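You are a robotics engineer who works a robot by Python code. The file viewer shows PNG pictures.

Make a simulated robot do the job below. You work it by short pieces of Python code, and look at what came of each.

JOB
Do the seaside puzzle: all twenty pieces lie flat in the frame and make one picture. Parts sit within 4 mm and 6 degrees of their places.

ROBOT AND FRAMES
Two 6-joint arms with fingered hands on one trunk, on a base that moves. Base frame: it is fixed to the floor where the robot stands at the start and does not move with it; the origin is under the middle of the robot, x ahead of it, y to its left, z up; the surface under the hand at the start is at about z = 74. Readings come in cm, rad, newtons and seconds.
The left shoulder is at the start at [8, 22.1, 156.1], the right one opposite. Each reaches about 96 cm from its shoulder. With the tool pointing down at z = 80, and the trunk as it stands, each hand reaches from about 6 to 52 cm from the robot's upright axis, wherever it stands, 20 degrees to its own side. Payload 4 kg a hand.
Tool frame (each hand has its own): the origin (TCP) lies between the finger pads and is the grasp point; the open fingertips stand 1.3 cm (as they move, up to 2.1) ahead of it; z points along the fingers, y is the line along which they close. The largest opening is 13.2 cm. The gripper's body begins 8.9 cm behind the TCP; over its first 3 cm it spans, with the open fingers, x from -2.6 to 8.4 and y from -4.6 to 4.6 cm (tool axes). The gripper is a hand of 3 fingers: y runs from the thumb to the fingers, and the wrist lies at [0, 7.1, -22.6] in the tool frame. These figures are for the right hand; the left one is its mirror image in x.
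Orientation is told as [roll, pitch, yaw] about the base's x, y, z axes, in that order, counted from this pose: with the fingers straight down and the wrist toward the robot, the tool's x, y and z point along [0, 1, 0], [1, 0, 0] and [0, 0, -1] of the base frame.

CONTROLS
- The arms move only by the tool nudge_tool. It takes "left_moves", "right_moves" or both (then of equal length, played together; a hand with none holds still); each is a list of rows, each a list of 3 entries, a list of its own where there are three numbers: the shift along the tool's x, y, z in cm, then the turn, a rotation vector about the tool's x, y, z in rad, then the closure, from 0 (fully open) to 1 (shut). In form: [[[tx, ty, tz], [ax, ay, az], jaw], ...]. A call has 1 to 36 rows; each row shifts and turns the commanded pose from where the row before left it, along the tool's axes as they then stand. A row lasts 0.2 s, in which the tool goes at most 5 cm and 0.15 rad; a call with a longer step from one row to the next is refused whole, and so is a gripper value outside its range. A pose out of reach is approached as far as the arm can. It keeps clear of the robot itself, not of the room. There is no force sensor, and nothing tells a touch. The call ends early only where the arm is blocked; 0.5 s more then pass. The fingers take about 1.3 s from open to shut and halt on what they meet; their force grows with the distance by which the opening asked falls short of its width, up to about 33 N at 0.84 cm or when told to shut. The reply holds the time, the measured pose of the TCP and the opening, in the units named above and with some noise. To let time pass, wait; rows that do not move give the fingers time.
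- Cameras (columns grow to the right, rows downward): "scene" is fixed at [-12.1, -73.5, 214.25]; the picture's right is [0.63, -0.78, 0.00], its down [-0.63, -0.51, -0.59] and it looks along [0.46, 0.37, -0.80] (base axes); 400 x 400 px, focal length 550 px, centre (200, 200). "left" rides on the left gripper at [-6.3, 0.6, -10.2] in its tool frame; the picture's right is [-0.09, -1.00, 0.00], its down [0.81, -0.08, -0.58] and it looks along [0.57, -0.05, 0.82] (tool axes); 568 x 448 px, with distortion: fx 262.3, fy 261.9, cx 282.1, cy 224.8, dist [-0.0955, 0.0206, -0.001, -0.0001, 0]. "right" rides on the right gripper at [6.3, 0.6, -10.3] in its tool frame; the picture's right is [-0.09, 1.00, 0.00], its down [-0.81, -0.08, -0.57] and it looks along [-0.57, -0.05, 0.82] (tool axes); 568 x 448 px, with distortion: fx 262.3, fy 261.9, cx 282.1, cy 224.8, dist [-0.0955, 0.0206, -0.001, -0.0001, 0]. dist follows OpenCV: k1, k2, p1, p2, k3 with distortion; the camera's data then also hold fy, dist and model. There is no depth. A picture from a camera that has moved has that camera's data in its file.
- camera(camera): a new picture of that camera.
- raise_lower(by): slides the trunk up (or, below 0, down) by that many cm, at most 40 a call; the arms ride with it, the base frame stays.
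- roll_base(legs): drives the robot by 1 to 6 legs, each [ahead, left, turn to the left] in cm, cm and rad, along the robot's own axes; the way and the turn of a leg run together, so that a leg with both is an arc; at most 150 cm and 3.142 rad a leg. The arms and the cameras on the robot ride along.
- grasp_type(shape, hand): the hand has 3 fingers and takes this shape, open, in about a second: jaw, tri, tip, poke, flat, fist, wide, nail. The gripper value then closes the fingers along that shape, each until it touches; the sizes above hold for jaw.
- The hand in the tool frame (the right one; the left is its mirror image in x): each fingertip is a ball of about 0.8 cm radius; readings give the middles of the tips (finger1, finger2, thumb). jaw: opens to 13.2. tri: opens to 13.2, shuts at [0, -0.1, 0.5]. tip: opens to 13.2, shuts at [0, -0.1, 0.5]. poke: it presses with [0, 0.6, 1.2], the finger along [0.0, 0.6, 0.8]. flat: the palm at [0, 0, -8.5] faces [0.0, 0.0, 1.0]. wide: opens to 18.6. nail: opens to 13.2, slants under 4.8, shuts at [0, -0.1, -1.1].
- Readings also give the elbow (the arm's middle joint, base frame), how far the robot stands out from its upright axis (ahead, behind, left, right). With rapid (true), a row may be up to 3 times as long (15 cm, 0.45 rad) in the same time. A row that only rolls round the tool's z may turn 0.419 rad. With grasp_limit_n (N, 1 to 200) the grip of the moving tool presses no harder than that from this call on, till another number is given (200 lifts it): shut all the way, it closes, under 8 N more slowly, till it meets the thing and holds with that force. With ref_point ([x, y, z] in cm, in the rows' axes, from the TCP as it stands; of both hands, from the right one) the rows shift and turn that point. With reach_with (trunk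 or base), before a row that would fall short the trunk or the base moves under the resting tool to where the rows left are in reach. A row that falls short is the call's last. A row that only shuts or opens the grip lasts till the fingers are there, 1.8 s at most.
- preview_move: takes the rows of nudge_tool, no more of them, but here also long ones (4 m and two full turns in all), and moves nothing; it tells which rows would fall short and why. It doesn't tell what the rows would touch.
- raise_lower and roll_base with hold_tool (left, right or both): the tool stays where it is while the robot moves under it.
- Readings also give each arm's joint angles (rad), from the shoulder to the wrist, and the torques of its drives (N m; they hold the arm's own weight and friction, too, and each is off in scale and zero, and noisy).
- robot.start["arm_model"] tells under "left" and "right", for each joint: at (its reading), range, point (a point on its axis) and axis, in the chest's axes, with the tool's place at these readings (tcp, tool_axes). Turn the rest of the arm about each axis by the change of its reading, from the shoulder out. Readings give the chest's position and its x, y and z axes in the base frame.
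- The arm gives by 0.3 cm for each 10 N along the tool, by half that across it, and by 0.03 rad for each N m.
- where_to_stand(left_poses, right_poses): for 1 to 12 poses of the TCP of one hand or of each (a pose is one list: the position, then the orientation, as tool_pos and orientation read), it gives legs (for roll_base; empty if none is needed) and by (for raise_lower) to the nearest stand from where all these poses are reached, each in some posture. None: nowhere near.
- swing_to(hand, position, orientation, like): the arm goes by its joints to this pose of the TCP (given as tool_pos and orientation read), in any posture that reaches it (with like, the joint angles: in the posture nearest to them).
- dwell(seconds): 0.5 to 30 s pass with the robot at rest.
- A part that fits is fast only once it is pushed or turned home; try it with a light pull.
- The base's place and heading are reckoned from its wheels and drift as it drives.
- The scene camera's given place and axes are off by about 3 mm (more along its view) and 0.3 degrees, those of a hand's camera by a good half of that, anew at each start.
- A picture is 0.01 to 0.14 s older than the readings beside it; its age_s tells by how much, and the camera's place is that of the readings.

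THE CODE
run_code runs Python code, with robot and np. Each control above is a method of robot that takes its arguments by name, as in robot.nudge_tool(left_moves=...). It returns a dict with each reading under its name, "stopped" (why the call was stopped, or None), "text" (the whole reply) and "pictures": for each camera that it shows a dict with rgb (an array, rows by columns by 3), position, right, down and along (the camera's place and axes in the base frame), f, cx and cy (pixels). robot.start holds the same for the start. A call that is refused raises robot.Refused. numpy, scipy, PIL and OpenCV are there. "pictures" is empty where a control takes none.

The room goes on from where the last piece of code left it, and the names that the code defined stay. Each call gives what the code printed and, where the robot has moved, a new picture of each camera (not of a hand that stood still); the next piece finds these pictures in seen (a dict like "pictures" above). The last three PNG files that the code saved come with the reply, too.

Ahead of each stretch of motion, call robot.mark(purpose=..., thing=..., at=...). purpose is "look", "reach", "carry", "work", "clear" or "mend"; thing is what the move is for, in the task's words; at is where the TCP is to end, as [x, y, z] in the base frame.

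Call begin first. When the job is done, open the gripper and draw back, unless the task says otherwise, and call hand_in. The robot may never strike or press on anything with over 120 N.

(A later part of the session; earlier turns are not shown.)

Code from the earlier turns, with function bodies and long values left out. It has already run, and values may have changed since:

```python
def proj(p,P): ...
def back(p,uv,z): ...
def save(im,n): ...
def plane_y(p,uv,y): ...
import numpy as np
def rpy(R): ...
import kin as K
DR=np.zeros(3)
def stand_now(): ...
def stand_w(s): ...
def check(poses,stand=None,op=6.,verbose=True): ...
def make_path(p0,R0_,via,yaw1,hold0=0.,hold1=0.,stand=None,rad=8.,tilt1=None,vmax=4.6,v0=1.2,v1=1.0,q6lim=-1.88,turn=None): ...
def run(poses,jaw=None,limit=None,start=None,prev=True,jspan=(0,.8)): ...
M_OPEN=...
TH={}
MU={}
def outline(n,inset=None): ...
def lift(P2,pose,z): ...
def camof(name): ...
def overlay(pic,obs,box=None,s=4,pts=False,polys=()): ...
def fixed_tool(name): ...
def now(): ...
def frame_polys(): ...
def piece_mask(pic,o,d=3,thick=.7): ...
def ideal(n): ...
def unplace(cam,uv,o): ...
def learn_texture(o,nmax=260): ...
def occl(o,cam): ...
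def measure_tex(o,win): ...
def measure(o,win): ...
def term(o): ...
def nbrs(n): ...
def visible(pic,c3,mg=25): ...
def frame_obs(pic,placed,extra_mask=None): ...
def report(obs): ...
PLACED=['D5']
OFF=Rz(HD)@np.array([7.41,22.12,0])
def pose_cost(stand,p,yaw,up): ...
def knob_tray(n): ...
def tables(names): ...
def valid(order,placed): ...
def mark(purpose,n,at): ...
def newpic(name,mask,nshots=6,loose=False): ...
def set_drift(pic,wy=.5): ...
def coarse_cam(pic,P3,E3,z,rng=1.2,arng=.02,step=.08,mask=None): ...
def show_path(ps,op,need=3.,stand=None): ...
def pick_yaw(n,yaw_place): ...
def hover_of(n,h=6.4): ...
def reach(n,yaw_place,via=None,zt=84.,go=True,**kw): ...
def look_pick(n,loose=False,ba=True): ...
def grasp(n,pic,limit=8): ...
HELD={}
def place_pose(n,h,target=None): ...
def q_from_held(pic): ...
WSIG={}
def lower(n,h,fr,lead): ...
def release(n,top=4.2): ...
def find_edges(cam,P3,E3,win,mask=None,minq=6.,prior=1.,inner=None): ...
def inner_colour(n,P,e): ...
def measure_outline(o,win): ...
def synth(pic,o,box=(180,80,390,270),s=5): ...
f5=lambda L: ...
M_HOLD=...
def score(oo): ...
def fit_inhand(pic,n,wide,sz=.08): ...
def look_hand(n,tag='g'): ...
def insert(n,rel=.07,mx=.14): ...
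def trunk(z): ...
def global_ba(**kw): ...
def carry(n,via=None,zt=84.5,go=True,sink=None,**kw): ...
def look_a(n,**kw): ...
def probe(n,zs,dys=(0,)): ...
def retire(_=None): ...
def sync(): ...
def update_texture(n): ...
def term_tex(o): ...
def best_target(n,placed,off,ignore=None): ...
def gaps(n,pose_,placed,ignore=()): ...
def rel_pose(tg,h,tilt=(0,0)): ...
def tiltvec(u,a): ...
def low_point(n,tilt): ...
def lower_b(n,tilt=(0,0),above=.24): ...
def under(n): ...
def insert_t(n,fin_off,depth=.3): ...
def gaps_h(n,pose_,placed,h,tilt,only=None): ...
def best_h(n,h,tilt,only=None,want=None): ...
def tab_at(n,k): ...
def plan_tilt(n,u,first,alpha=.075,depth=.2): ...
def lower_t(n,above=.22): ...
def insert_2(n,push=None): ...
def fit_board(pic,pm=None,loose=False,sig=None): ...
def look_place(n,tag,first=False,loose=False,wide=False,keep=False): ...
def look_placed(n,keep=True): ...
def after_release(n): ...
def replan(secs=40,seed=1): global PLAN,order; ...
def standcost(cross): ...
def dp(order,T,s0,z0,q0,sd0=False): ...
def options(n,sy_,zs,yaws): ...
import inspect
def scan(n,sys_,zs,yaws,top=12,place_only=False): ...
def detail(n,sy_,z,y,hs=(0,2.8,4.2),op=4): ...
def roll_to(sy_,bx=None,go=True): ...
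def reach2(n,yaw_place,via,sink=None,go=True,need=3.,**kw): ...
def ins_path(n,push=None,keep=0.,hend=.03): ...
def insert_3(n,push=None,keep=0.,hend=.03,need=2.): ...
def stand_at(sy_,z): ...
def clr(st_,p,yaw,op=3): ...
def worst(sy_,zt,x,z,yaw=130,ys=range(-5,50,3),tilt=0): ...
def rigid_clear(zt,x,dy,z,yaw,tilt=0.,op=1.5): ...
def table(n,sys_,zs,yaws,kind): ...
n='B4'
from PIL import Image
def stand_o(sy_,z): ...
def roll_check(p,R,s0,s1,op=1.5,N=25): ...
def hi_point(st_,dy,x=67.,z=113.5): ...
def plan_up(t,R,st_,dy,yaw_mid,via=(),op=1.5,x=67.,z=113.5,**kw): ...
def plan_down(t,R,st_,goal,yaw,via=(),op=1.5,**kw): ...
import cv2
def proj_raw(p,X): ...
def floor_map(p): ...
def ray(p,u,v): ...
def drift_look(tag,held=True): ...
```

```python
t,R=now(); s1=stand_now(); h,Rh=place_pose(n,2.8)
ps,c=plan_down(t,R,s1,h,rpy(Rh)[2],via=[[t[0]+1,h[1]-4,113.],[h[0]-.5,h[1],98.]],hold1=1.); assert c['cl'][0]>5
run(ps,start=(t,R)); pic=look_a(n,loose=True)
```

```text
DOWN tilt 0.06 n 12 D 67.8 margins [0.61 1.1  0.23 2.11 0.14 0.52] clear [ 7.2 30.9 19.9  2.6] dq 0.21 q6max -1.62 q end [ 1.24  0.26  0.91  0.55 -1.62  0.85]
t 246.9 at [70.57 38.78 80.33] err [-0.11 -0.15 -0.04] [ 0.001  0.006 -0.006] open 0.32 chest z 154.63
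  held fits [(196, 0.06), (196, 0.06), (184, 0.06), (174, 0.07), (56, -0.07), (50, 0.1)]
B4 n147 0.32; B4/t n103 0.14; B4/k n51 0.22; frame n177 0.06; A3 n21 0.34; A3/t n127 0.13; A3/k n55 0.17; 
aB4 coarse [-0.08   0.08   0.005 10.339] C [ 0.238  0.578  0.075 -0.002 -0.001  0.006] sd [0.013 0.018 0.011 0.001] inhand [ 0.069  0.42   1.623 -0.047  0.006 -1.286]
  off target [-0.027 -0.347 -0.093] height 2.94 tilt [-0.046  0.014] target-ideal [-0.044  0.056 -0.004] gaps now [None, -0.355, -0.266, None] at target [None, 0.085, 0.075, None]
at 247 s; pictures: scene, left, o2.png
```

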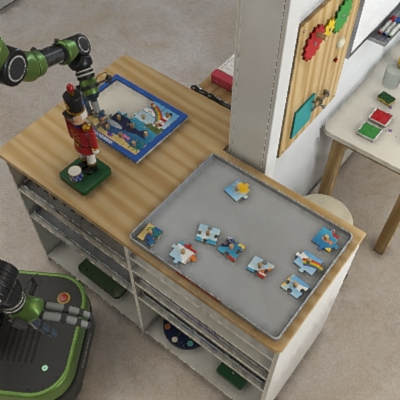

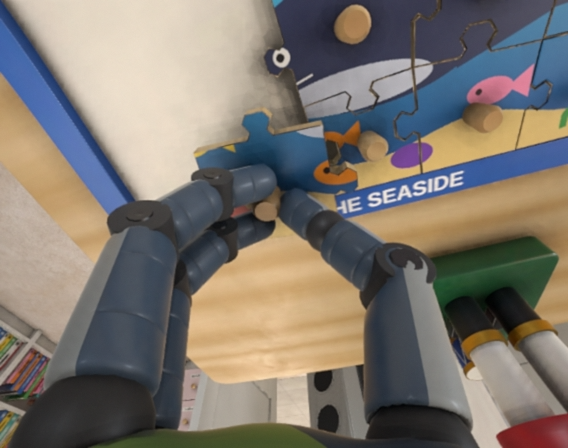

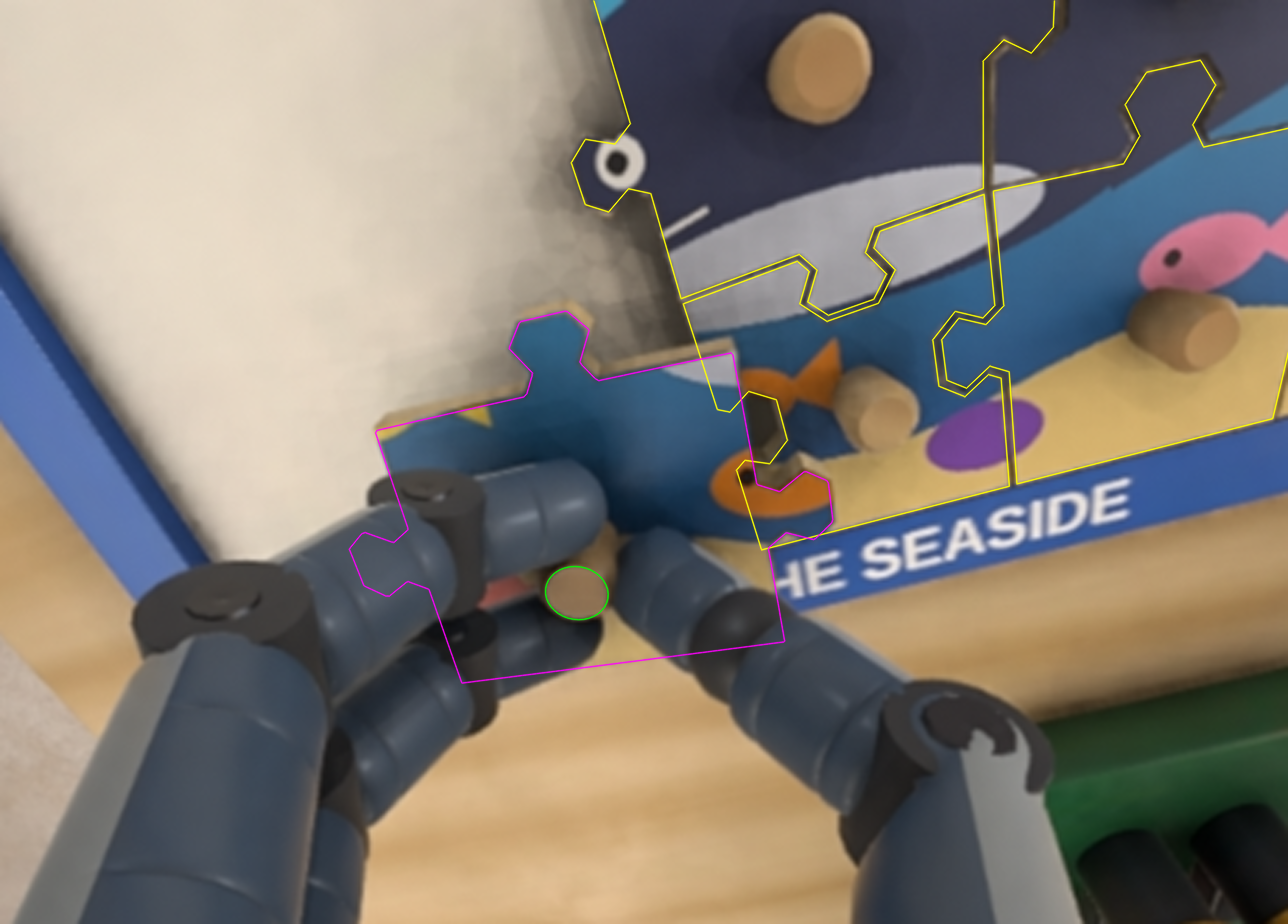

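```python
pic=look_place(n,'a2',wide=True)
plan_tilt(n,(.4,-1),[1],.045,.2); HELD['now']=now()
check([rel_pose(HELD['target'],HELD['he'],HELD['tilt']),rel_pose(HELD['tg2'],0.03,HELD['tilt']*0)],op=1.5)
lower_t(n); pic=look_place(n,'b',wide=True); plan_tilt(n,*HELD['plan']); under(n)
```

```text
held fits [(197, -0.0), (196, 0.0), (196, 0.0), (195, -0.0), (195, 0.0), (195, 0.0)]
B4 n146 0.32; B4/t n103 0.14; B4/k n48 0.20; frame n177 0.07; A3 n21 0.34; A3/t n126 0.11; A3/k n56 0.20; 
a2B4 coarse [ 0.    -0.08   0.005 10.783] C [ 0.236  0.579  0.073 -0.002 -0.001  0.006] sd [0.012 0.018 0.01  0.001] inhand [ 0.069  0.419  1.621 -0.047  0.007 -1.286]
  off target [-0.028 -0.347 -0.093] height 2.94 tilt [-0.047  0.015] target-ideal [-0.045  0.057 -0.004] gaps now [None, -0.353, -0.266, None] at target [None, 0.083, 0.074, None]
  stage 1 [-0.035  0.057 -0.004] gap 0.077 stage 2 [ 0.008 -0.05  -0.   ] gap 0.140 he 0.66 lp 0.19 floor room 0.47 others tabs over top []
n 2 D 69.2 margins [0.65 1.43 0.74 2.31 0.53 2.06] clear [ 6.1 36.2 17.2  9.5] dq 0.05 q6max -1.46 q end [ 1.22  0.29  0.78  0.55 -1.46  0.88]
n 4 D 68.4 margins [0.65 1.4  0.82 2.33 0.43 2.04] clear [ 6.1 36.2 18.5  9. ] dq 0.06 q6max -1.49 q end [ 1.2   0.27  0.86  0.52 -1.49  0.95]
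t 248.2 at [70.77 39.09 78.53] err [0.11 0.09 0.1 ] [-0.001 -0.005  0.001] open 0.32 chest z 154.63
  torques 11.17 5.95
  held fits [(220, -0.01), (219, -0.01), (219, -0.01), (219, -0.01), (218, -0.01), (218, -0.01)]
B4 n147 0.20; B4/t n103 0.13; B4/k n52 0.19; frame n176 0.10; A3 n23 0.48; A3/t n140 0.14; A3/k n55 0.22; 
bB4 coarse [-0.08  -0.08  -0.005 13.604] C [ 0.324  0.703 -0.116 -0.002 -0.002  0.007] sd [0.01  0.015 0.008 0.001] inhand [ 0.069  0.421  1.63  -0.046  0.004 -1.288]
  off target [ 0.098  0.104 -0.001] height 1.04 tilt [0.041 0.007] target-ideal [-0.041  0.062 -0.004] gaps now [None, -0.046, 0.172, None] at target [None, 0.088, 0.078, None]
  stage 1 [-0.033  0.062 -0.004] gap 0.081 stage 2 [ 0.008 -0.049 -0.   ] gap 0.140 he 0.66 lp 0.19 floor room 0.47 others tabs over top []
  underside off target [ 0.086  0.132 -0.001] lowest point over neighbours 0.16 gaps [None, -0.058, 0.167, None]
at 248 s; pictures: scene, left, o2.png
```

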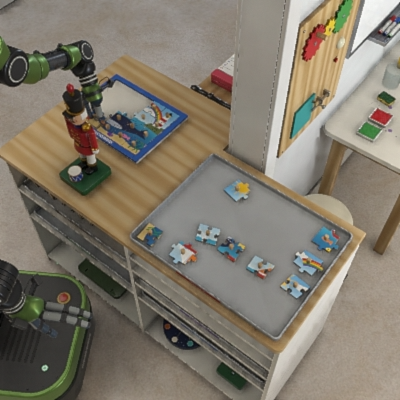

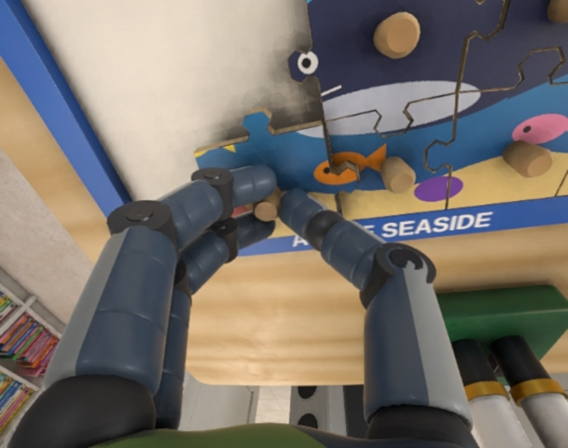

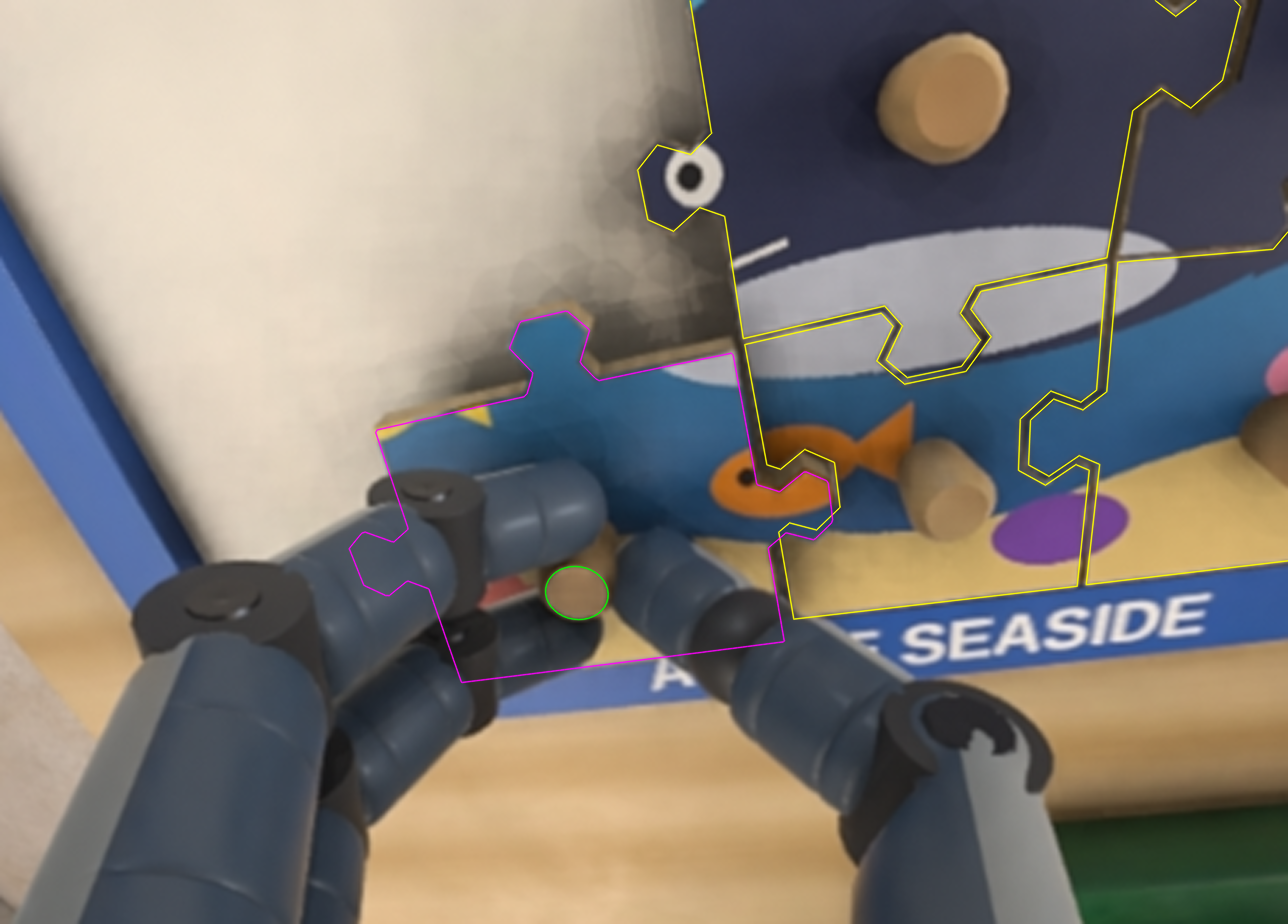

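```python
HELD['tg2']=ideal(n)+np.array([0,-.02,0.]); insert_3(n,(0,-.03,0)); pic=look_place(n,'s',wide=True)
```

```text
n 8 D 69.1 margins [0.65 1.42 0.76 2.31 0.51 2.05] clear [ 6.1 36.1 17.4  9.2] dq 0.02 q6max -1.47 q end [ 1.22  0.28  0.8   0.55 -1.47  0.89]
  torques before 11.17 5.95
t 250.6 at [70.81 38.97 77.43] err [ 0.24  0.11 -0.14] [0.002 0.    0.003] open 0.3 chest z 154.63
  torques 11.22 6.74
  held fits [(211, 0.01), (211, 0.01), (211, 0.01), (211, 0.01), (211, 0.0), (211, 0.0)]
  moved  A3 [ 0.084 -0.033 -0.011] B1 [ 0.101 -0.067 -0.004]
B4 n149 0.23; B4/t n102 0.16; B4/k n53 0.25; frame n158 0.10; A3/t n140 0.12; A3/k n54 0.21; 
sB4 coarse [ 0.16  -0.08   0.    12.816] C [ 0.322  0.639  0.063 -0.002 -0.001  0.006] sd [0.01  0.015 0.008 0.001] inhand [ 0.076  0.432  1.623 -0.041  0.011 -1.294]
  off target [ 0.064 -0.035 -0.   ] height -0.02 tilt [0.005 0.007] target-ideal [ 0.013  0.028 -0.002] gaps now [None, 0.064, 0.199, None] at target [None, 0.125, 0.137, None]
at 251 s; pictures: scene, left, o2.png
```

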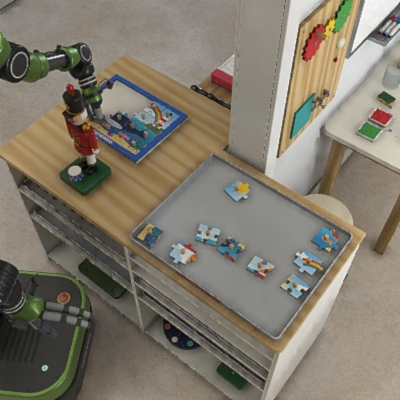

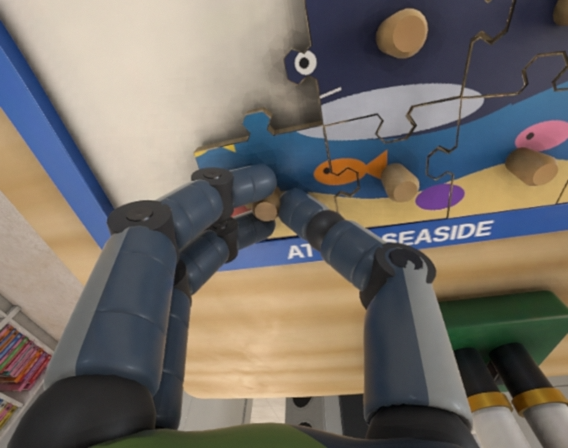

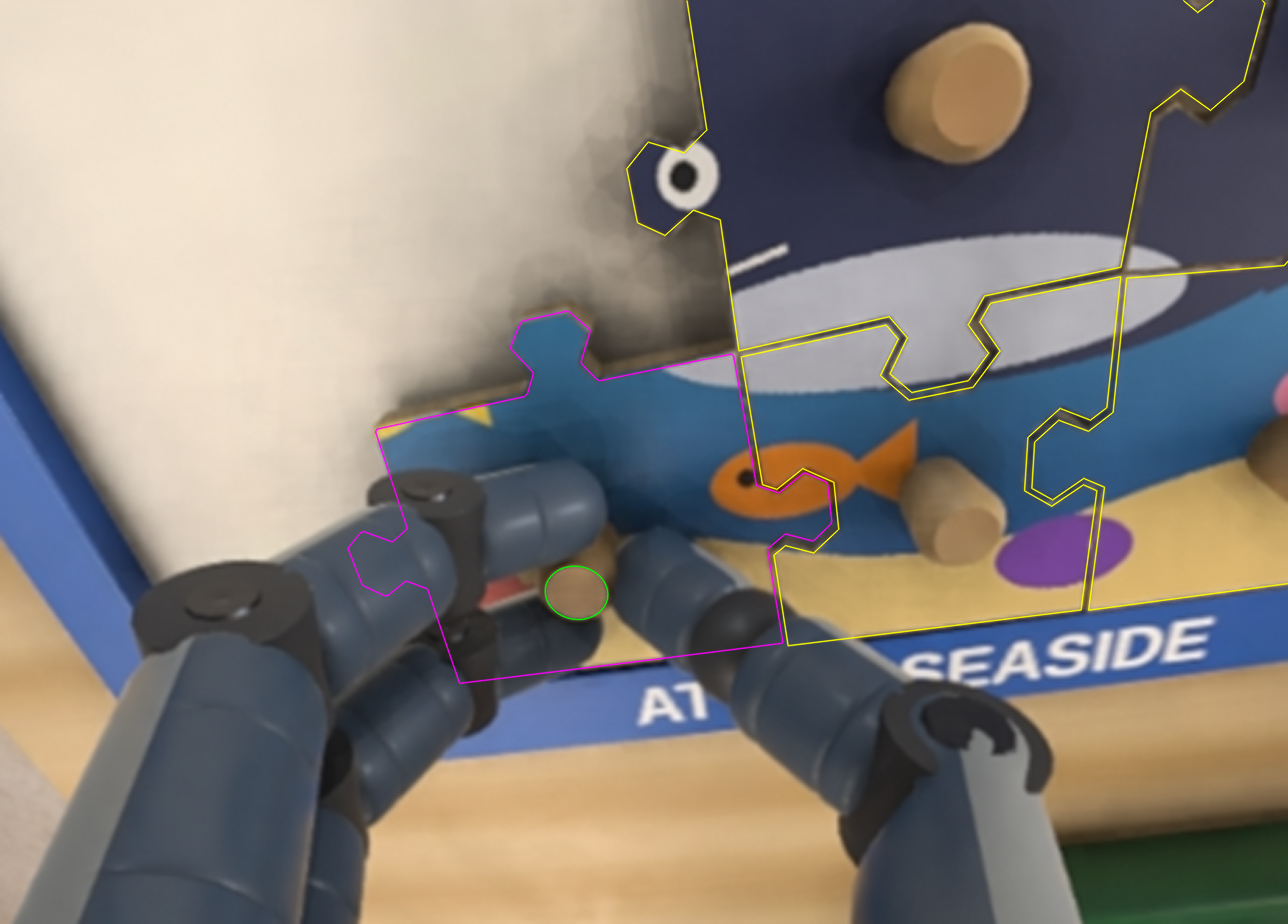

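```python
release(n); after_release(n)
s=stand_w(stand_now()); sy_=s[1]+OFF[1]; print(s,sy_)
_=scan('D1',[None],[s[3]],range(-180,180,7),14)
```

```text
moved  A3 [ 0.031 -0.069  0.003] B1 [ 0.028 -0.084  0.   ] B4 [ 0.028 -0.098  0.001]
frame n200 0.11; A3/t n153 0.10; A3/k n54 0.28; B4 n124 0.29; B4/t n225 0.13; B4/k n55 0.16; 
rB4 C [ 0.305  0.651  0.051 -0.002 -0.001  0.004] piece-ideal [ 0.104 -0.105 -0.002] height -0.07+-0.02 tilt [-0.     0.001] gaps [None, 0.043, 0.23, None]
release shift in tool [-0.054 -0.086] 0.001
D5 -0.01 +0.01 +0.008  D4 -0.00 +0.00 +0.008  B2 -0.03 -0.00 +0.003  C1 -0.02 +0.00 -0.004  A1 -0.03 +0.02 -0.005  A4 -0.03 -0.03 -0.005  D3 -0.07 +0.05 +0.014  A3 +0.02 -0.05 -0.004  B1 +0.00 -0.06 +0.000  B3 +0.01 +0.09 +0.003  B4 +0.10 -0.11 -0.002
(np.float64(8.529490121915876), np.float64(30.030921609140467), np.float64(-0.9980352317225455), np.float64(154.63)) 35.521794966297435
D1 sy None z 154.63 yaw 149 pick 0.0 place 0.0
D1 sy None z 154.63 yaw 156 pick 0.0 place 0.0
D1 sy None z 154.63 yaw 163 pick 0.1 place 0.0
D1 sy None z 154.63 yaw 142 pick 0.1 place 0.0
D1 sy None z 154.63 yaw -131 pick 0.1 place 0.0
D1 sy None z 154.63 yaw 135 pick 0.3 place 0.0
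D1 sy None z 154.63 yaw -124 pick 0.0 place 0.3
D1 sy None z 154.63 yaw -138 pick 0.3 place 0.1
D1 sy None z 154.63 yaw 170 pick 0.2 place 0.2
D1 sy None z 154.63 yaw 128 pick 0.6 place 0.0
D1 sy None z 154.63 yaw -145 pick 0.5 place 0.3
D1 sy None z 154.63 yaw 177 pick 0.4 place 0.3
D1 sy None z 154.63 yaw -117 pick 0.0 place 0.8
D1 sy None z 154.63 yaw 121 pick 0.8 place 0.0
at 253 s; pictures: scene, left, o3.png
```

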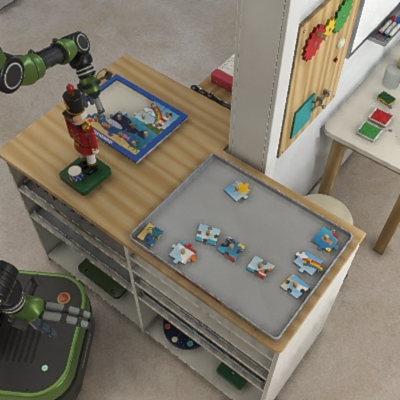

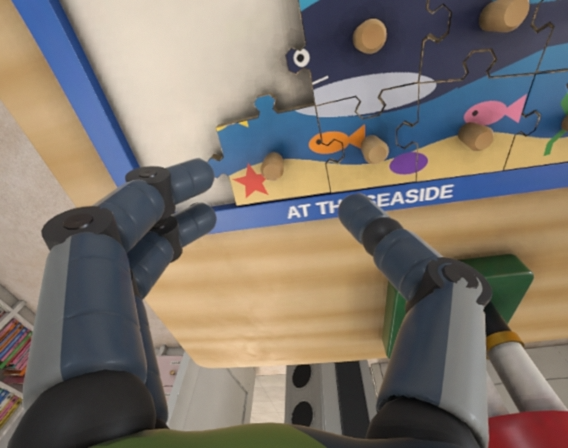

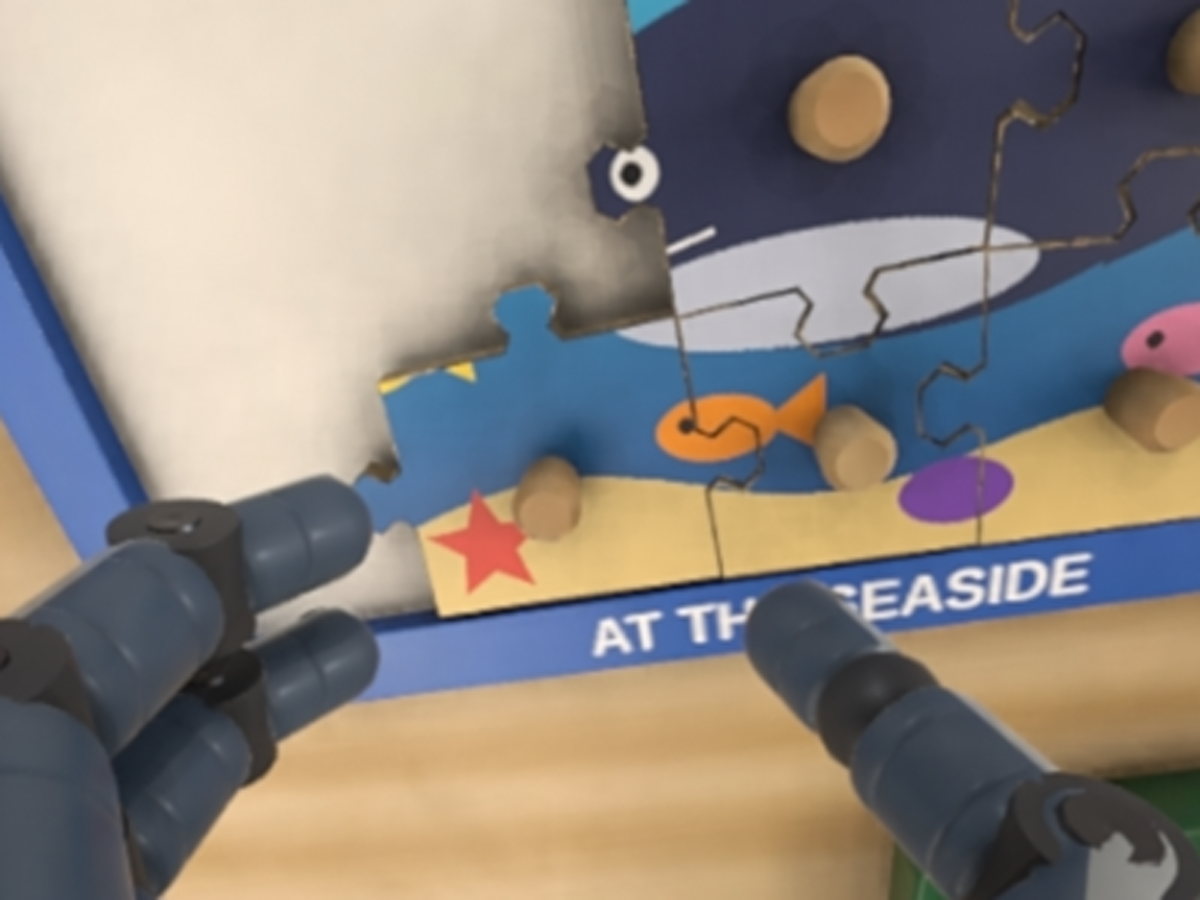

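```python
import time
n='D1'; t,R=now(); h=hover_of(n); yw=pick_yaw(n,np.radians(149)); print(t,np.degrees(rpy(R)),h,np.degrees(yw))
def prof(ps,st_=None,op=6.): return np.array([check([q],st_,op=op,verbose=False)['cl'][0] for q in ps]).round(1)
t0=time.time()
for via in ([[70,39,110],[68,24,117],[58,2,112],[48,-5.7,95]],[[71,40,112],[71,22,119],[60,0,114],[48,-5.7,95]],[[72,41,112],[70,20,122],[56,0,112]]):
    ps=make_path(t,R,via+[h],yw,rad=14.)
    if ps is None: print('none'); continue
    print('tilt %.2f'%make_path.tilt,end=' '); check(ps); print(prof(ps))
print(time.time()-t0)
```

```text
[70.65811717 38.78972635 81.65010115] [ 0.69549936 -2.82511338 73.3357228 ] [47.39363772 -6.29113637 81.54178591] 63.8339238306521
tilt 0.58 n 25 D 64.7 margins [0.6  0.96 0.18 2.06 0.14 0.85] clear [ 5.5 24.7 21.1 -1.8] dq 0.22 q6max -0.95 q end [-0.06  0.13  1.13  0.71 -0.95  1.85]
[6.6 6.7 7.2 8.1 8.6 7.9 7.8 8.1 8.2 8.6 9.1 9.4 8.7 7.5 6.4 5.6 5.5 5.8 6.3 6.7 7.1 7.4 7.5 7.4 7.4]
tilt 0.62 n 26 D 64.7 margins [0.59 0.98 0.21 2.06 0.13 0.84] clear [ 5.1 22.6 21.1 -1.4] dq 0.21 q6max -0.95 q end [-0.06  0.13  1.13  0.71 -0.95  1.85]
[ 6.6  6.8  7.3  8.2  9.2  8.8  9.1  9.8 10.5 10.4  9.7  8.9  8.   7.   6.   5.4  5.1  5.2  5.7  6.3  6.7  7.1  7.3  7.5  7.4  7.4]
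tilt 0.66 n 26 D 64.7 margins [0.58 0.99 0.15 2.04 0.15 0.87] clear [ 5.6 25.  21.1 -1.1] dq 0.21 q6max -0.95 q end [-0.06  0.13  1.13  0.71 -0.95  1.85]
[ 6.6  6.9  7.3  8.3  9.3  9.5  9.9 10.3 10.9 11.1 10.5  9.9  9.4  8.7  8.   7.1  6.3  5.7  5.6  5.6  5.8  6.   6.5  7.   7.2  7.4]
1.1389830112457275
at 253 s; pictures: none, as the robot has not moved
```

```python
def opt_path(t,R,vias,goal,yw,st_=None,op=6.,want=5.8,secs=25,seed=0,sig=2.5,**kw):
    rs=np.random.RandomState(seed); st_=stand_now() if st_ is None else st_
    def cost(V):
        try: ps=make_path(t,R,[v for v in V]+[goal],yw,stand=st_,**kw)
        except Exception: return 1e9,None
        if ps is None: return 1e9,None
        tl=make_path.tilt; c=check(ps,st_,op=op,verbose=False); P=np.array([t]+[p for p,_ in ps]); L=np.linalg.norm(np.diff(P,axis=0),axis=1).sum()
        lim=min(want,check([ps[0]],st_,op=op,verbose=False)['cl'][0]-.1,check([ps[-1]],st_,op=op,verbose=False)['cl'][0]-.1)
        return L*.1+len(ps)*.1+tl*3+max(0,lim-c['cl'][0])*4+max(0,6-c['cl'][1])*2+max(0,.13-c['mg'].min())*30+max(0,-1-c['cl'][3])*.7+max(0,c['D']-70.5)*2+sum(max(0,83.5-v[2]) for v in V)*3,(ps,tl,c,L)
    V=np.array(vias,float); b,res=cost(V); t0=time.time(); k=0
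    while time.time()-t0<secs:
        W=V+rs.randn(*V.shape)*sig*(rs.rand(*V.shape)<.5)*rs.choice([.3,1]); c_,r_=cost(W); k+=1
        if c_<b: b,res,V=c_,r_,W
    ps,tl,c,L=res; print('tries',k,'via',V.round(1).tolist(),'len %.0f tilt %.2f'%(L,tl),end=' '); check(ps,st_,op=op); print(prof(ps,st_,op)); return ps,V
ps,V=opt_path(t,R,[[70,39,110],[68,20,116],[54,-3,106]],h,yw,rad=16.,secs=40,hold0=1.5,hold1=1.)
print(np.array([p for p,_ in ps]).round(0).tolist())
```

```text
tries 222 via [[71.0, 36.4, 97.7], [66.6, 17.8, 112.4], [46.6, 3.1, 105.9]] len 85 tilt 0.28 n 22 D 64.8 margins [0.66 1.03 0.33 2.11 0.13 0.85] clear [ 5.8 25.7 21.1  1.3] dq 0.22 q6max -0.95 q end [-0.06  0.13  1.13  0.71 -0.95  1.85]
[6.5 6.4 6.5 6.7 6.6 6.1 5.9 6.1 6.1 6.3 5.8 5.9 6.8 6.8 6.9 7.  6.9 7.  7.1 7.3 7.4 7.4]
[[71.0, 39.0, 83.0], [71.0, 38.0, 86.0], [71.0, 37.0, 90.0], [71.0, 36.0, 94.0], [70.0, 34.0, 98.0], [70.0, 31.0, 101.0], [69.0, 28.0, 104.0], [68.0, 25.0, 107.0], [67.0, 21.0, 109.0], [64.0, 18.0, 110.0], [61.0, 14.0, 110.0], [58.0, 12.0, 110.0], [55.0, 9.0, 108.0], [52.0, 6.0, 106.0], [50.0, 4.0, 103.0], [48.0, 2.0, 100.0], [47.0, -0.0, 96.0], [47.0, -2.0, 92.0], [47.0, -4.0, 88.0], [47.0, -5.0, 85.0], [47.0, -6.0, 83.0], [47.0, -6.0, 82.0]]
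at 253 s; pictures: none, as the robot has not moved
```

```python
mark('reach',n,hover_of(n,2)); run(ps,.55,start=(t,R)); pic=look_pick(n,loose=True)
```

```text
t 258.1 at [47.17 -6.07 81.77] err [-0.22  0.22  0.23] [ 0.001 -0.002  0.001] open 5.84 chest z 154.71
Traceback (most recent call last):
  File "code139", line 1, in <module>
    mark('reach',n,hover_of(n,2)); run(ps,.55,start=(t,R)); pic=look_pick(n,loose=True)
                                                                ~~~~~~~~~^^^^^^^^^^^^^^
  File "code57", line 5, in global_ba
    _gba(**kw)
    ~~~~^^^^^^
  File "code43", line 114, in global_ba
    for n in TEXSRC: update_texture(n)
                     ~~~~~~~~~~~~~~^^^
  File "code65", line 4, in update_texture
    def update_texture(n): _ut(n); TEXSIZE[n]=TH['size'].copy()
                           ~~~^^^
TypeError: ray() missing 1 required positional argument: 'v'
at 258 s; pictures: scene, left
```

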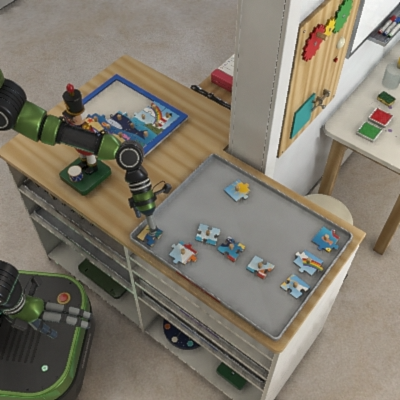

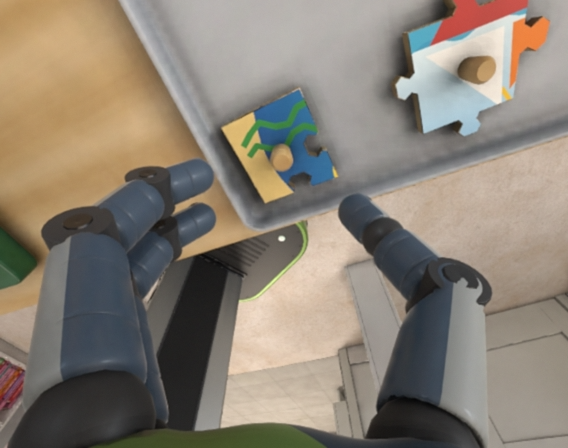

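```python
import ast,dis,types,glob
for fn in sorted(glob.glob('*.py')):
    src=open(fn).read()
    for node in ast.parse(src).body:
        if isinstance(node,ast.FunctionDef) and node.name in ('ray','table','scan','detail','clr','worst','prof','proj_raw','floor_map','stand_at','stand_o','roll_to','roll_check','hi_point','opt_path','ins_path','drift_look'):
            print(fn,ast.get_source_segment(src,node))
mine={'ray','table','scan','detail','clr','worst','prof','proj_raw','floor_map','stand_at','S','Y','P0','V','C','rr','im','uv','zz','zs','hd','sy_','s','s0','s1','t','R','h','Rh','Rt','Rh_','Rm','C2','d','c','c2','p','p1','ps','ps2','rows','r','m','w','o','u','v','z','x','y','a','f','t0','yw','rc','dz','dy','ym','zt','need','tx','st_','via','ys','sy','n','pic','q','z_','cam','pts','yaw'}
def globs(code):
    g={i.argval for i in dis.get_instructions(code) if i.opname in('LOAD_GLOBAL','LOAD_NAME')}
    for k in code.co_consts:
        if isinstance(k,types.CodeType): g|=globs(k)
    return g
for k,f_ in list(globals().items()):
    if isinstance(f_,types.FunctionType) and f_.__globals__ is globals():
        x_=globs(f_.__code__)&mine
        if x_: print(k,x_)
```

```text
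back {'ray'}
vert_hit {'ray'}
plane_y {'ray'}
plane_x {'ray'}
show {'sy', 'zs'}
unplace {'ray'}
worst {'stand_at'}
rigid_clear {'stand_at'}
table {'stand_at'}
floor_map {'proj_raw'}
opt_path {'prof'}
at 258 s; pictures: none, as the robot has not moved
```

```python
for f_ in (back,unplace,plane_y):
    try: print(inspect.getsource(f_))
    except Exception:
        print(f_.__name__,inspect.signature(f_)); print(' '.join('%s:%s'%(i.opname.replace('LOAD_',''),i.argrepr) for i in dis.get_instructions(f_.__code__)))
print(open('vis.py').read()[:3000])
```

```text
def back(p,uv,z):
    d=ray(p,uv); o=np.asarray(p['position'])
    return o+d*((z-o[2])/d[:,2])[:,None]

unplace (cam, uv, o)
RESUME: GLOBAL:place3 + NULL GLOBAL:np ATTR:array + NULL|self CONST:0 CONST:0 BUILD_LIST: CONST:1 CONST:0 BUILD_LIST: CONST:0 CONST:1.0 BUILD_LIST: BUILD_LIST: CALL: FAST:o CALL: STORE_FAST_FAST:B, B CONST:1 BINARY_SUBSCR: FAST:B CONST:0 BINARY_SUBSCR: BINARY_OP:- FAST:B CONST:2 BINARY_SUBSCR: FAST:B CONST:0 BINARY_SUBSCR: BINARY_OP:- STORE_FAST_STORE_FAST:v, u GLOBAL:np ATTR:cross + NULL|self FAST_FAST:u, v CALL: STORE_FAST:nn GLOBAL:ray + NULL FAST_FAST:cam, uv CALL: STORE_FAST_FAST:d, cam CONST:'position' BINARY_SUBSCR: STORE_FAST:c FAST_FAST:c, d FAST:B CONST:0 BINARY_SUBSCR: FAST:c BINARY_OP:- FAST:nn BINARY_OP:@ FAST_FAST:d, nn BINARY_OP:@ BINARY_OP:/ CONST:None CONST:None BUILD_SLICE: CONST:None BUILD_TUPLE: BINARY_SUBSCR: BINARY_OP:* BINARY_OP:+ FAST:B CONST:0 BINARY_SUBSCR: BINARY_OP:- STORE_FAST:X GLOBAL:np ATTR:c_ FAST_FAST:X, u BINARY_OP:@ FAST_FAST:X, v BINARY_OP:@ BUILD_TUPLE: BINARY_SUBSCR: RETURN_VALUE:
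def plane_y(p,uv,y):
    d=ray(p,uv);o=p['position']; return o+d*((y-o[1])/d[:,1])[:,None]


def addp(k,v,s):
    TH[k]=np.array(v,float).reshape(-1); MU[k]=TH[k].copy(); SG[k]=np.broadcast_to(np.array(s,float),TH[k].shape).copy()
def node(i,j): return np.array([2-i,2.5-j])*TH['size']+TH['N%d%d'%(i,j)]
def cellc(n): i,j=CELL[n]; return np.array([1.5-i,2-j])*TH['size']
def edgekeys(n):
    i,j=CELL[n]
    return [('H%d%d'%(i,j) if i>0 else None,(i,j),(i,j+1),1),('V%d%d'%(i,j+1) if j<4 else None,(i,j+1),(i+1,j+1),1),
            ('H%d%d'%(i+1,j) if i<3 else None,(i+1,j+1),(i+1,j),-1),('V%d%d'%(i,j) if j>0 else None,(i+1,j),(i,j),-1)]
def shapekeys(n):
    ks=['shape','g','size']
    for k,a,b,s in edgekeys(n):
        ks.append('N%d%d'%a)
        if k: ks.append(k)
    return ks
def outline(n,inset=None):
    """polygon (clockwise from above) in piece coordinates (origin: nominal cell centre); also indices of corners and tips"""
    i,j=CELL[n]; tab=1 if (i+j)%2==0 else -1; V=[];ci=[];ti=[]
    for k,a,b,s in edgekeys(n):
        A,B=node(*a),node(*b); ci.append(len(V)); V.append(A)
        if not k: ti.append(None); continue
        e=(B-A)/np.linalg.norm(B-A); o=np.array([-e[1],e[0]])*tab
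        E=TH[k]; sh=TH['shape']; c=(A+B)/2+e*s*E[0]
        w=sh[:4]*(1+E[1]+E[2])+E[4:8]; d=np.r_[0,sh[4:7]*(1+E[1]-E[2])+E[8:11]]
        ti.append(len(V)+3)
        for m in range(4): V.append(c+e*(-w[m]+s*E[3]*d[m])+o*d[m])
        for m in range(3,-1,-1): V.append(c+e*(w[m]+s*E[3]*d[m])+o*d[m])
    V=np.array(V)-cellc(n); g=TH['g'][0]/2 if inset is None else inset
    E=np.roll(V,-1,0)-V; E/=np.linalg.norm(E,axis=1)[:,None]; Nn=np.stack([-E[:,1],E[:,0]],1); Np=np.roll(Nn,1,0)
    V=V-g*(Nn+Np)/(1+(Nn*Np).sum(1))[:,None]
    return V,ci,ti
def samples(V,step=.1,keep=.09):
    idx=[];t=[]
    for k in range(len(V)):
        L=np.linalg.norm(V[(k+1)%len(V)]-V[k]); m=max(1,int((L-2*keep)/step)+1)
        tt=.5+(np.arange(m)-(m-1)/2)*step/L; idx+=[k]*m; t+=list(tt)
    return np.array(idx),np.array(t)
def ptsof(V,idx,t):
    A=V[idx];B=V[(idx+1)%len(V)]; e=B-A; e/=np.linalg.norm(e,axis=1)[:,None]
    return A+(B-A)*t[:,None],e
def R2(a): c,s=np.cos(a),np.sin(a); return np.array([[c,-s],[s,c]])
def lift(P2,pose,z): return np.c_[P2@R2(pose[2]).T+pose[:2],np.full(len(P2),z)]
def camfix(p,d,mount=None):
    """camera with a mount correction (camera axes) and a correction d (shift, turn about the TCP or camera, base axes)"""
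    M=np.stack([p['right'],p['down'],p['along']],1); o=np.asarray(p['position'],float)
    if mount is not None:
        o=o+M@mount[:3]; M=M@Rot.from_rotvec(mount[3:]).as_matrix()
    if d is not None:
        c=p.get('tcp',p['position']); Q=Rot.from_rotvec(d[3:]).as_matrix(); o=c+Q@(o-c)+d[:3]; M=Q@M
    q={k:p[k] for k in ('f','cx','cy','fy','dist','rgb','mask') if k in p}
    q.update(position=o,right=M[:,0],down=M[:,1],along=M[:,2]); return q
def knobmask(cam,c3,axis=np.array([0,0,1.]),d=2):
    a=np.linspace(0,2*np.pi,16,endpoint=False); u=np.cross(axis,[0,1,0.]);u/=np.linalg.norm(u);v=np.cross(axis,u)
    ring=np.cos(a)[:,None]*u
at 258 s; pictures: none, as the robot has not moved
```

```python
ray_raw=ray
print([k for k in dir(K) if not k.startswith('_')])
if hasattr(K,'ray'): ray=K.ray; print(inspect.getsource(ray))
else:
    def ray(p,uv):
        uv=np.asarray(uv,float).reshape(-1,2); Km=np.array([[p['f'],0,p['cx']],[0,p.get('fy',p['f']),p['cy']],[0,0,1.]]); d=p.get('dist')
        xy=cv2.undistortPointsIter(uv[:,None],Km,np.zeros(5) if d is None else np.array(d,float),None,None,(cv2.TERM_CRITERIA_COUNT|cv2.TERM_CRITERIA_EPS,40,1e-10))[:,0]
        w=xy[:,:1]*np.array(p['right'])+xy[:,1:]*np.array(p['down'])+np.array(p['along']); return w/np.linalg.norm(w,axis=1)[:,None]
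cam_=camof('rB4'); X_=np.array([[71,40,75.8],[76,30,75.8],[68,45,75.8]]); uv_=proj(cam_,X_); print(uv_); print(back(cam_,uv_,75.8)-X_)
```

```text
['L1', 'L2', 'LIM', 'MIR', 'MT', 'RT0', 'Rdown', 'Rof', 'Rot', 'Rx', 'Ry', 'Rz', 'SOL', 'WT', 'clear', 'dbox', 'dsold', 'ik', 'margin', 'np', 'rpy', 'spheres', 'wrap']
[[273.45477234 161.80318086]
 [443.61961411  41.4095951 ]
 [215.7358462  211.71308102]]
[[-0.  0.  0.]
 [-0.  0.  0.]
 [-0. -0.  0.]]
at 258 s; pictures: none, as the robot has not moved
```

```python
n='D1'; pic=look_pick(n,loose=True); print(DR)
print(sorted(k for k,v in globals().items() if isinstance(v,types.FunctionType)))
```

```text
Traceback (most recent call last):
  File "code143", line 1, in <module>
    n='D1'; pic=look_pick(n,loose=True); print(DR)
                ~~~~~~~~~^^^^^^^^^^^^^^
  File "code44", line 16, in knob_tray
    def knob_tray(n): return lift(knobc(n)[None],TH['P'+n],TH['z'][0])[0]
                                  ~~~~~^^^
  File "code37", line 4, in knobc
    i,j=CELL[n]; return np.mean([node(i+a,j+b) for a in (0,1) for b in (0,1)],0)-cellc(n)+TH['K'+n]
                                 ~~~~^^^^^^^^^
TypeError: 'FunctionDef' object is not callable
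at 258 s; pictures: none, as the robot has not moved
```

```python
def node(i,j): return np.array([2-i,2.5-j])*TH['size']+TH['N%d%d'%(i,j)]
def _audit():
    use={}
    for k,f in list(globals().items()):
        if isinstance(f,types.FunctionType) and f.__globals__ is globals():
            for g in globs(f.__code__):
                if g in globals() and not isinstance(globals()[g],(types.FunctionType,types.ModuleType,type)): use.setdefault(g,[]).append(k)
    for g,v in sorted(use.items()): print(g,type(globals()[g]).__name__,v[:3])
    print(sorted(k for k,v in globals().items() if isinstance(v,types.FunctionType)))
_audit()
```

```text
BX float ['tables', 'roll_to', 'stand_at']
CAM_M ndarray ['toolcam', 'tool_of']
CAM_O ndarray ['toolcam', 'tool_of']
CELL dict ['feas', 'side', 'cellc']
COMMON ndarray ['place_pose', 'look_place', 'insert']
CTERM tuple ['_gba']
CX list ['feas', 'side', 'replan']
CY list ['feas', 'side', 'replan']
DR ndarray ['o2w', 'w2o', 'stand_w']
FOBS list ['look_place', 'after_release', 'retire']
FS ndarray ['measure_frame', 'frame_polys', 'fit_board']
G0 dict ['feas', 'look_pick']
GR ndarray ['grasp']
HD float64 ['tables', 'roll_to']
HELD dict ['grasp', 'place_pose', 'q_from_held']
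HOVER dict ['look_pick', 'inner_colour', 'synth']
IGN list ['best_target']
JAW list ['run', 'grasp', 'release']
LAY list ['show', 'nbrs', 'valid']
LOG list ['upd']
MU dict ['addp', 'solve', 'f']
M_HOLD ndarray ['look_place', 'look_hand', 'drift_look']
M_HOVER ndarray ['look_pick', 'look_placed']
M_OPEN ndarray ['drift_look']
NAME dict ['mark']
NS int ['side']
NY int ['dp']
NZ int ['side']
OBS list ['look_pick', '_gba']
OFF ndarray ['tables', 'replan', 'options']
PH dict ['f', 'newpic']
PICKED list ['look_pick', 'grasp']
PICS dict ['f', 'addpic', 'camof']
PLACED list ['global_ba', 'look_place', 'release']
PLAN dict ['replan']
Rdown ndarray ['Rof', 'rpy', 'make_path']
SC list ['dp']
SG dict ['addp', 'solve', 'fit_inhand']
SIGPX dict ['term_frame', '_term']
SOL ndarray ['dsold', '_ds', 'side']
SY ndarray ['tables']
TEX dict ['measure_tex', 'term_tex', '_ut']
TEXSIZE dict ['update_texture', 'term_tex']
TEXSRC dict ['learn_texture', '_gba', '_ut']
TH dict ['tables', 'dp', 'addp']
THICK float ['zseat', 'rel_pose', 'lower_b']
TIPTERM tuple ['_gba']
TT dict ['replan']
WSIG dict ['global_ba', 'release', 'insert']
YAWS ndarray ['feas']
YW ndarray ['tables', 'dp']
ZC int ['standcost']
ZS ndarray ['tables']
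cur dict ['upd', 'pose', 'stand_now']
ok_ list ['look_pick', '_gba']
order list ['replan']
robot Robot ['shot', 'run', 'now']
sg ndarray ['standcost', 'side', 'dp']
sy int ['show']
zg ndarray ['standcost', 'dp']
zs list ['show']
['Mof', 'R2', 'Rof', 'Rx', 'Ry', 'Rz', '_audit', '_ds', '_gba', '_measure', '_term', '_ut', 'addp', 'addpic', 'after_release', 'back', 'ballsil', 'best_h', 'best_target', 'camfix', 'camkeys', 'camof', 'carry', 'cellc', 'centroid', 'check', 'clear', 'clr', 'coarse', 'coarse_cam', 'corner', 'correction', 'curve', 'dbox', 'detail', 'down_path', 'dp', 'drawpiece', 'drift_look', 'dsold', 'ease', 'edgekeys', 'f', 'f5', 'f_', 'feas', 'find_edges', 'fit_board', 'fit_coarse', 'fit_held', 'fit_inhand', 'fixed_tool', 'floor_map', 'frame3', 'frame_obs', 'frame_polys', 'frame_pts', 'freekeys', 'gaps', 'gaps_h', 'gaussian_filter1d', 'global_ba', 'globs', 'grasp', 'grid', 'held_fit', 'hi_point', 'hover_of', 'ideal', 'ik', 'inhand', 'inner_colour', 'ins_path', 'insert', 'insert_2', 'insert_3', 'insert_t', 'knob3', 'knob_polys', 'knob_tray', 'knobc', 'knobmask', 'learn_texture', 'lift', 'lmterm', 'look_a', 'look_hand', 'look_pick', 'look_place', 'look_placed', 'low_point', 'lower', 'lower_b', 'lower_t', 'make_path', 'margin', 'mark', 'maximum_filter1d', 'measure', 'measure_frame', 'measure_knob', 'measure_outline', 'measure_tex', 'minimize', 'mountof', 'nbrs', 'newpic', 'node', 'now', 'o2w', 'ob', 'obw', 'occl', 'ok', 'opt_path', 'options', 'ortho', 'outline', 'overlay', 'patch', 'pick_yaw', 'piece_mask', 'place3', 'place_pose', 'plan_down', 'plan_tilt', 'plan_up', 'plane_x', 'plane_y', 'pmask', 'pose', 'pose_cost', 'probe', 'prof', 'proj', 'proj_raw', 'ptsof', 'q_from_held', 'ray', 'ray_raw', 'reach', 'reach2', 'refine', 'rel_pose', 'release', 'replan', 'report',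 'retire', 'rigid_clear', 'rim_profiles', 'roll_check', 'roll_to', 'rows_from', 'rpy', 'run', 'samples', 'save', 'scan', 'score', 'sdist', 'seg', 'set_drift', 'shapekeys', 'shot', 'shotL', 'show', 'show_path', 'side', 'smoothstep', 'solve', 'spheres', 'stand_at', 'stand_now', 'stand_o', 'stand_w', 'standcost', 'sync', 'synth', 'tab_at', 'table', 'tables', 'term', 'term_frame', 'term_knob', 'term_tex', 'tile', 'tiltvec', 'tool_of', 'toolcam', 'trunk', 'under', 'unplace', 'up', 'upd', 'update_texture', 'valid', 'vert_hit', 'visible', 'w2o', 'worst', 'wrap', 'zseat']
at 258 s; pictures: none, as the robot has not moved
```

```python
n='D1'; pic=look_pick(n,loose=True); print(DR)
```

```text
BA 13s size [5.807 6.211] g [0.134] z [75.145] mount [0.216 0.006 0.173 0.002 0.004 0.002] F [79.697 34.029 -0.006] Fz [75.729] Fdim [11.677 15.577  1.984  0.758] c [0.057] Wz [75.809] sd c [0.009] sd g [0.003]
hD1_2 coarse [ 0.     0.     0.    21.345] C [ 0.572  0.539 -0.022 -0.001  0.003  0.003] tex 260 K [ 0.02 -0.01]
D1 n252 0.16; D2 n231 0.12; D1/k n53 0.25; 
knob in tool [-0.37 -0.16  6.54]
[0.54942228 0.35894554 0.00381554]
at 258 s; pictures: o1.png
```

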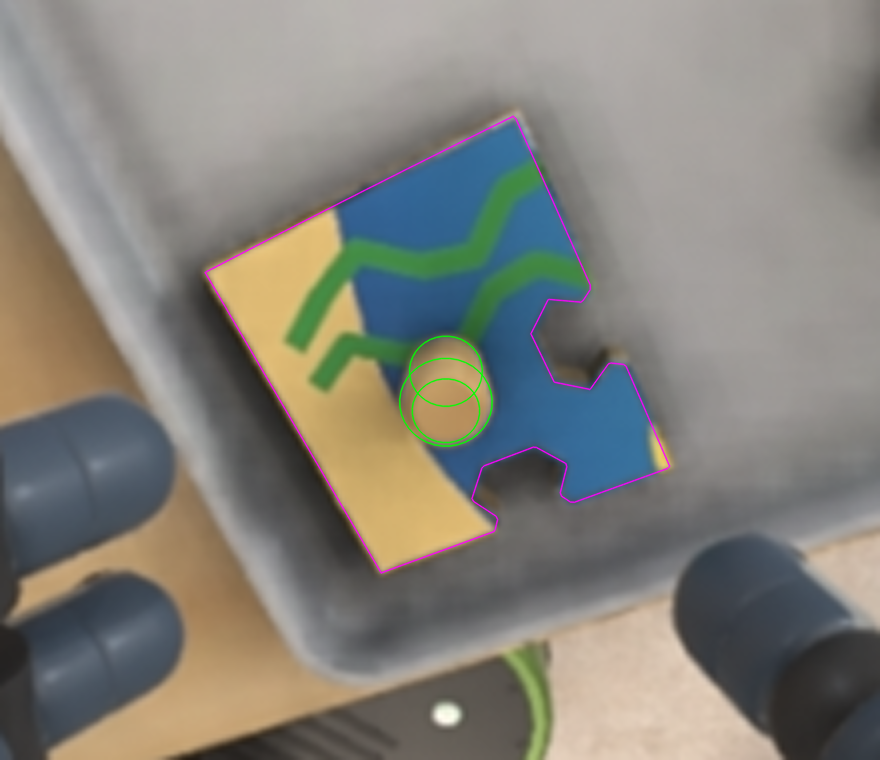

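```python
cam_=camof(pic); kt=knob_tray(n); _,Rt_=fixed_tool(pic)
for z in (75.2,76,76.8):
    X_=back(cam_,np.array([[175,135],[205,185],[232,225],[300,221],[360,196.]]),z); print(z,((X_-kt)@Rt_)[:,:2].round(1).tolist(),X_[1].round(1),X_[3].round(1))
print(back(seen['scene'],np.array([[172,196.],[185,184]]),76).round(1),back(seen['scene'],np.array([[172,196.],[185,184]]),75).round(1))
Image.fromarray(np.array(seen['scene']['rgb'],np.uint8)[150:280,110:240]).resize((910,910),Image.BICUBIC).save('o2.png')
Image.fromarray(np.array(seen['left']['rgb'],np.uint8)[80:260,150:390]).resize((1200,900),Image.BICUBIC).save('o3.png')
```

```text
75.2 [[-0.6, 6.8], [2.8, 5.1], [6.1, 3.3], [5.2, -1.9], [2.7, -6.0]] [47.6  0.1 75.2] [42.3 -5.2 75.2]
76 [[-0.9, 6.5], [2.4, 4.9], [5.5, 3.1], [4.7, -1.8], [2.2, -5.7]] [47.9 -0.3 76. ] [42.9 -5.3 76. ]
76.8 [[-1.1, 6.2], [1.9, 4.7], [4.9, 3.0], [4.2, -1.7], [1.8, -5.4]] [48.2 -0.7 76.8] [43.4 -5.5 76.8]
[[63.  -1.6 76. ]
 [69.2 -1.7 76. ]] [[63.5 -1.  75. ]
 [69.8 -1.2 75. ]]
at 258 s; pictures: o2.png, o3.png
```

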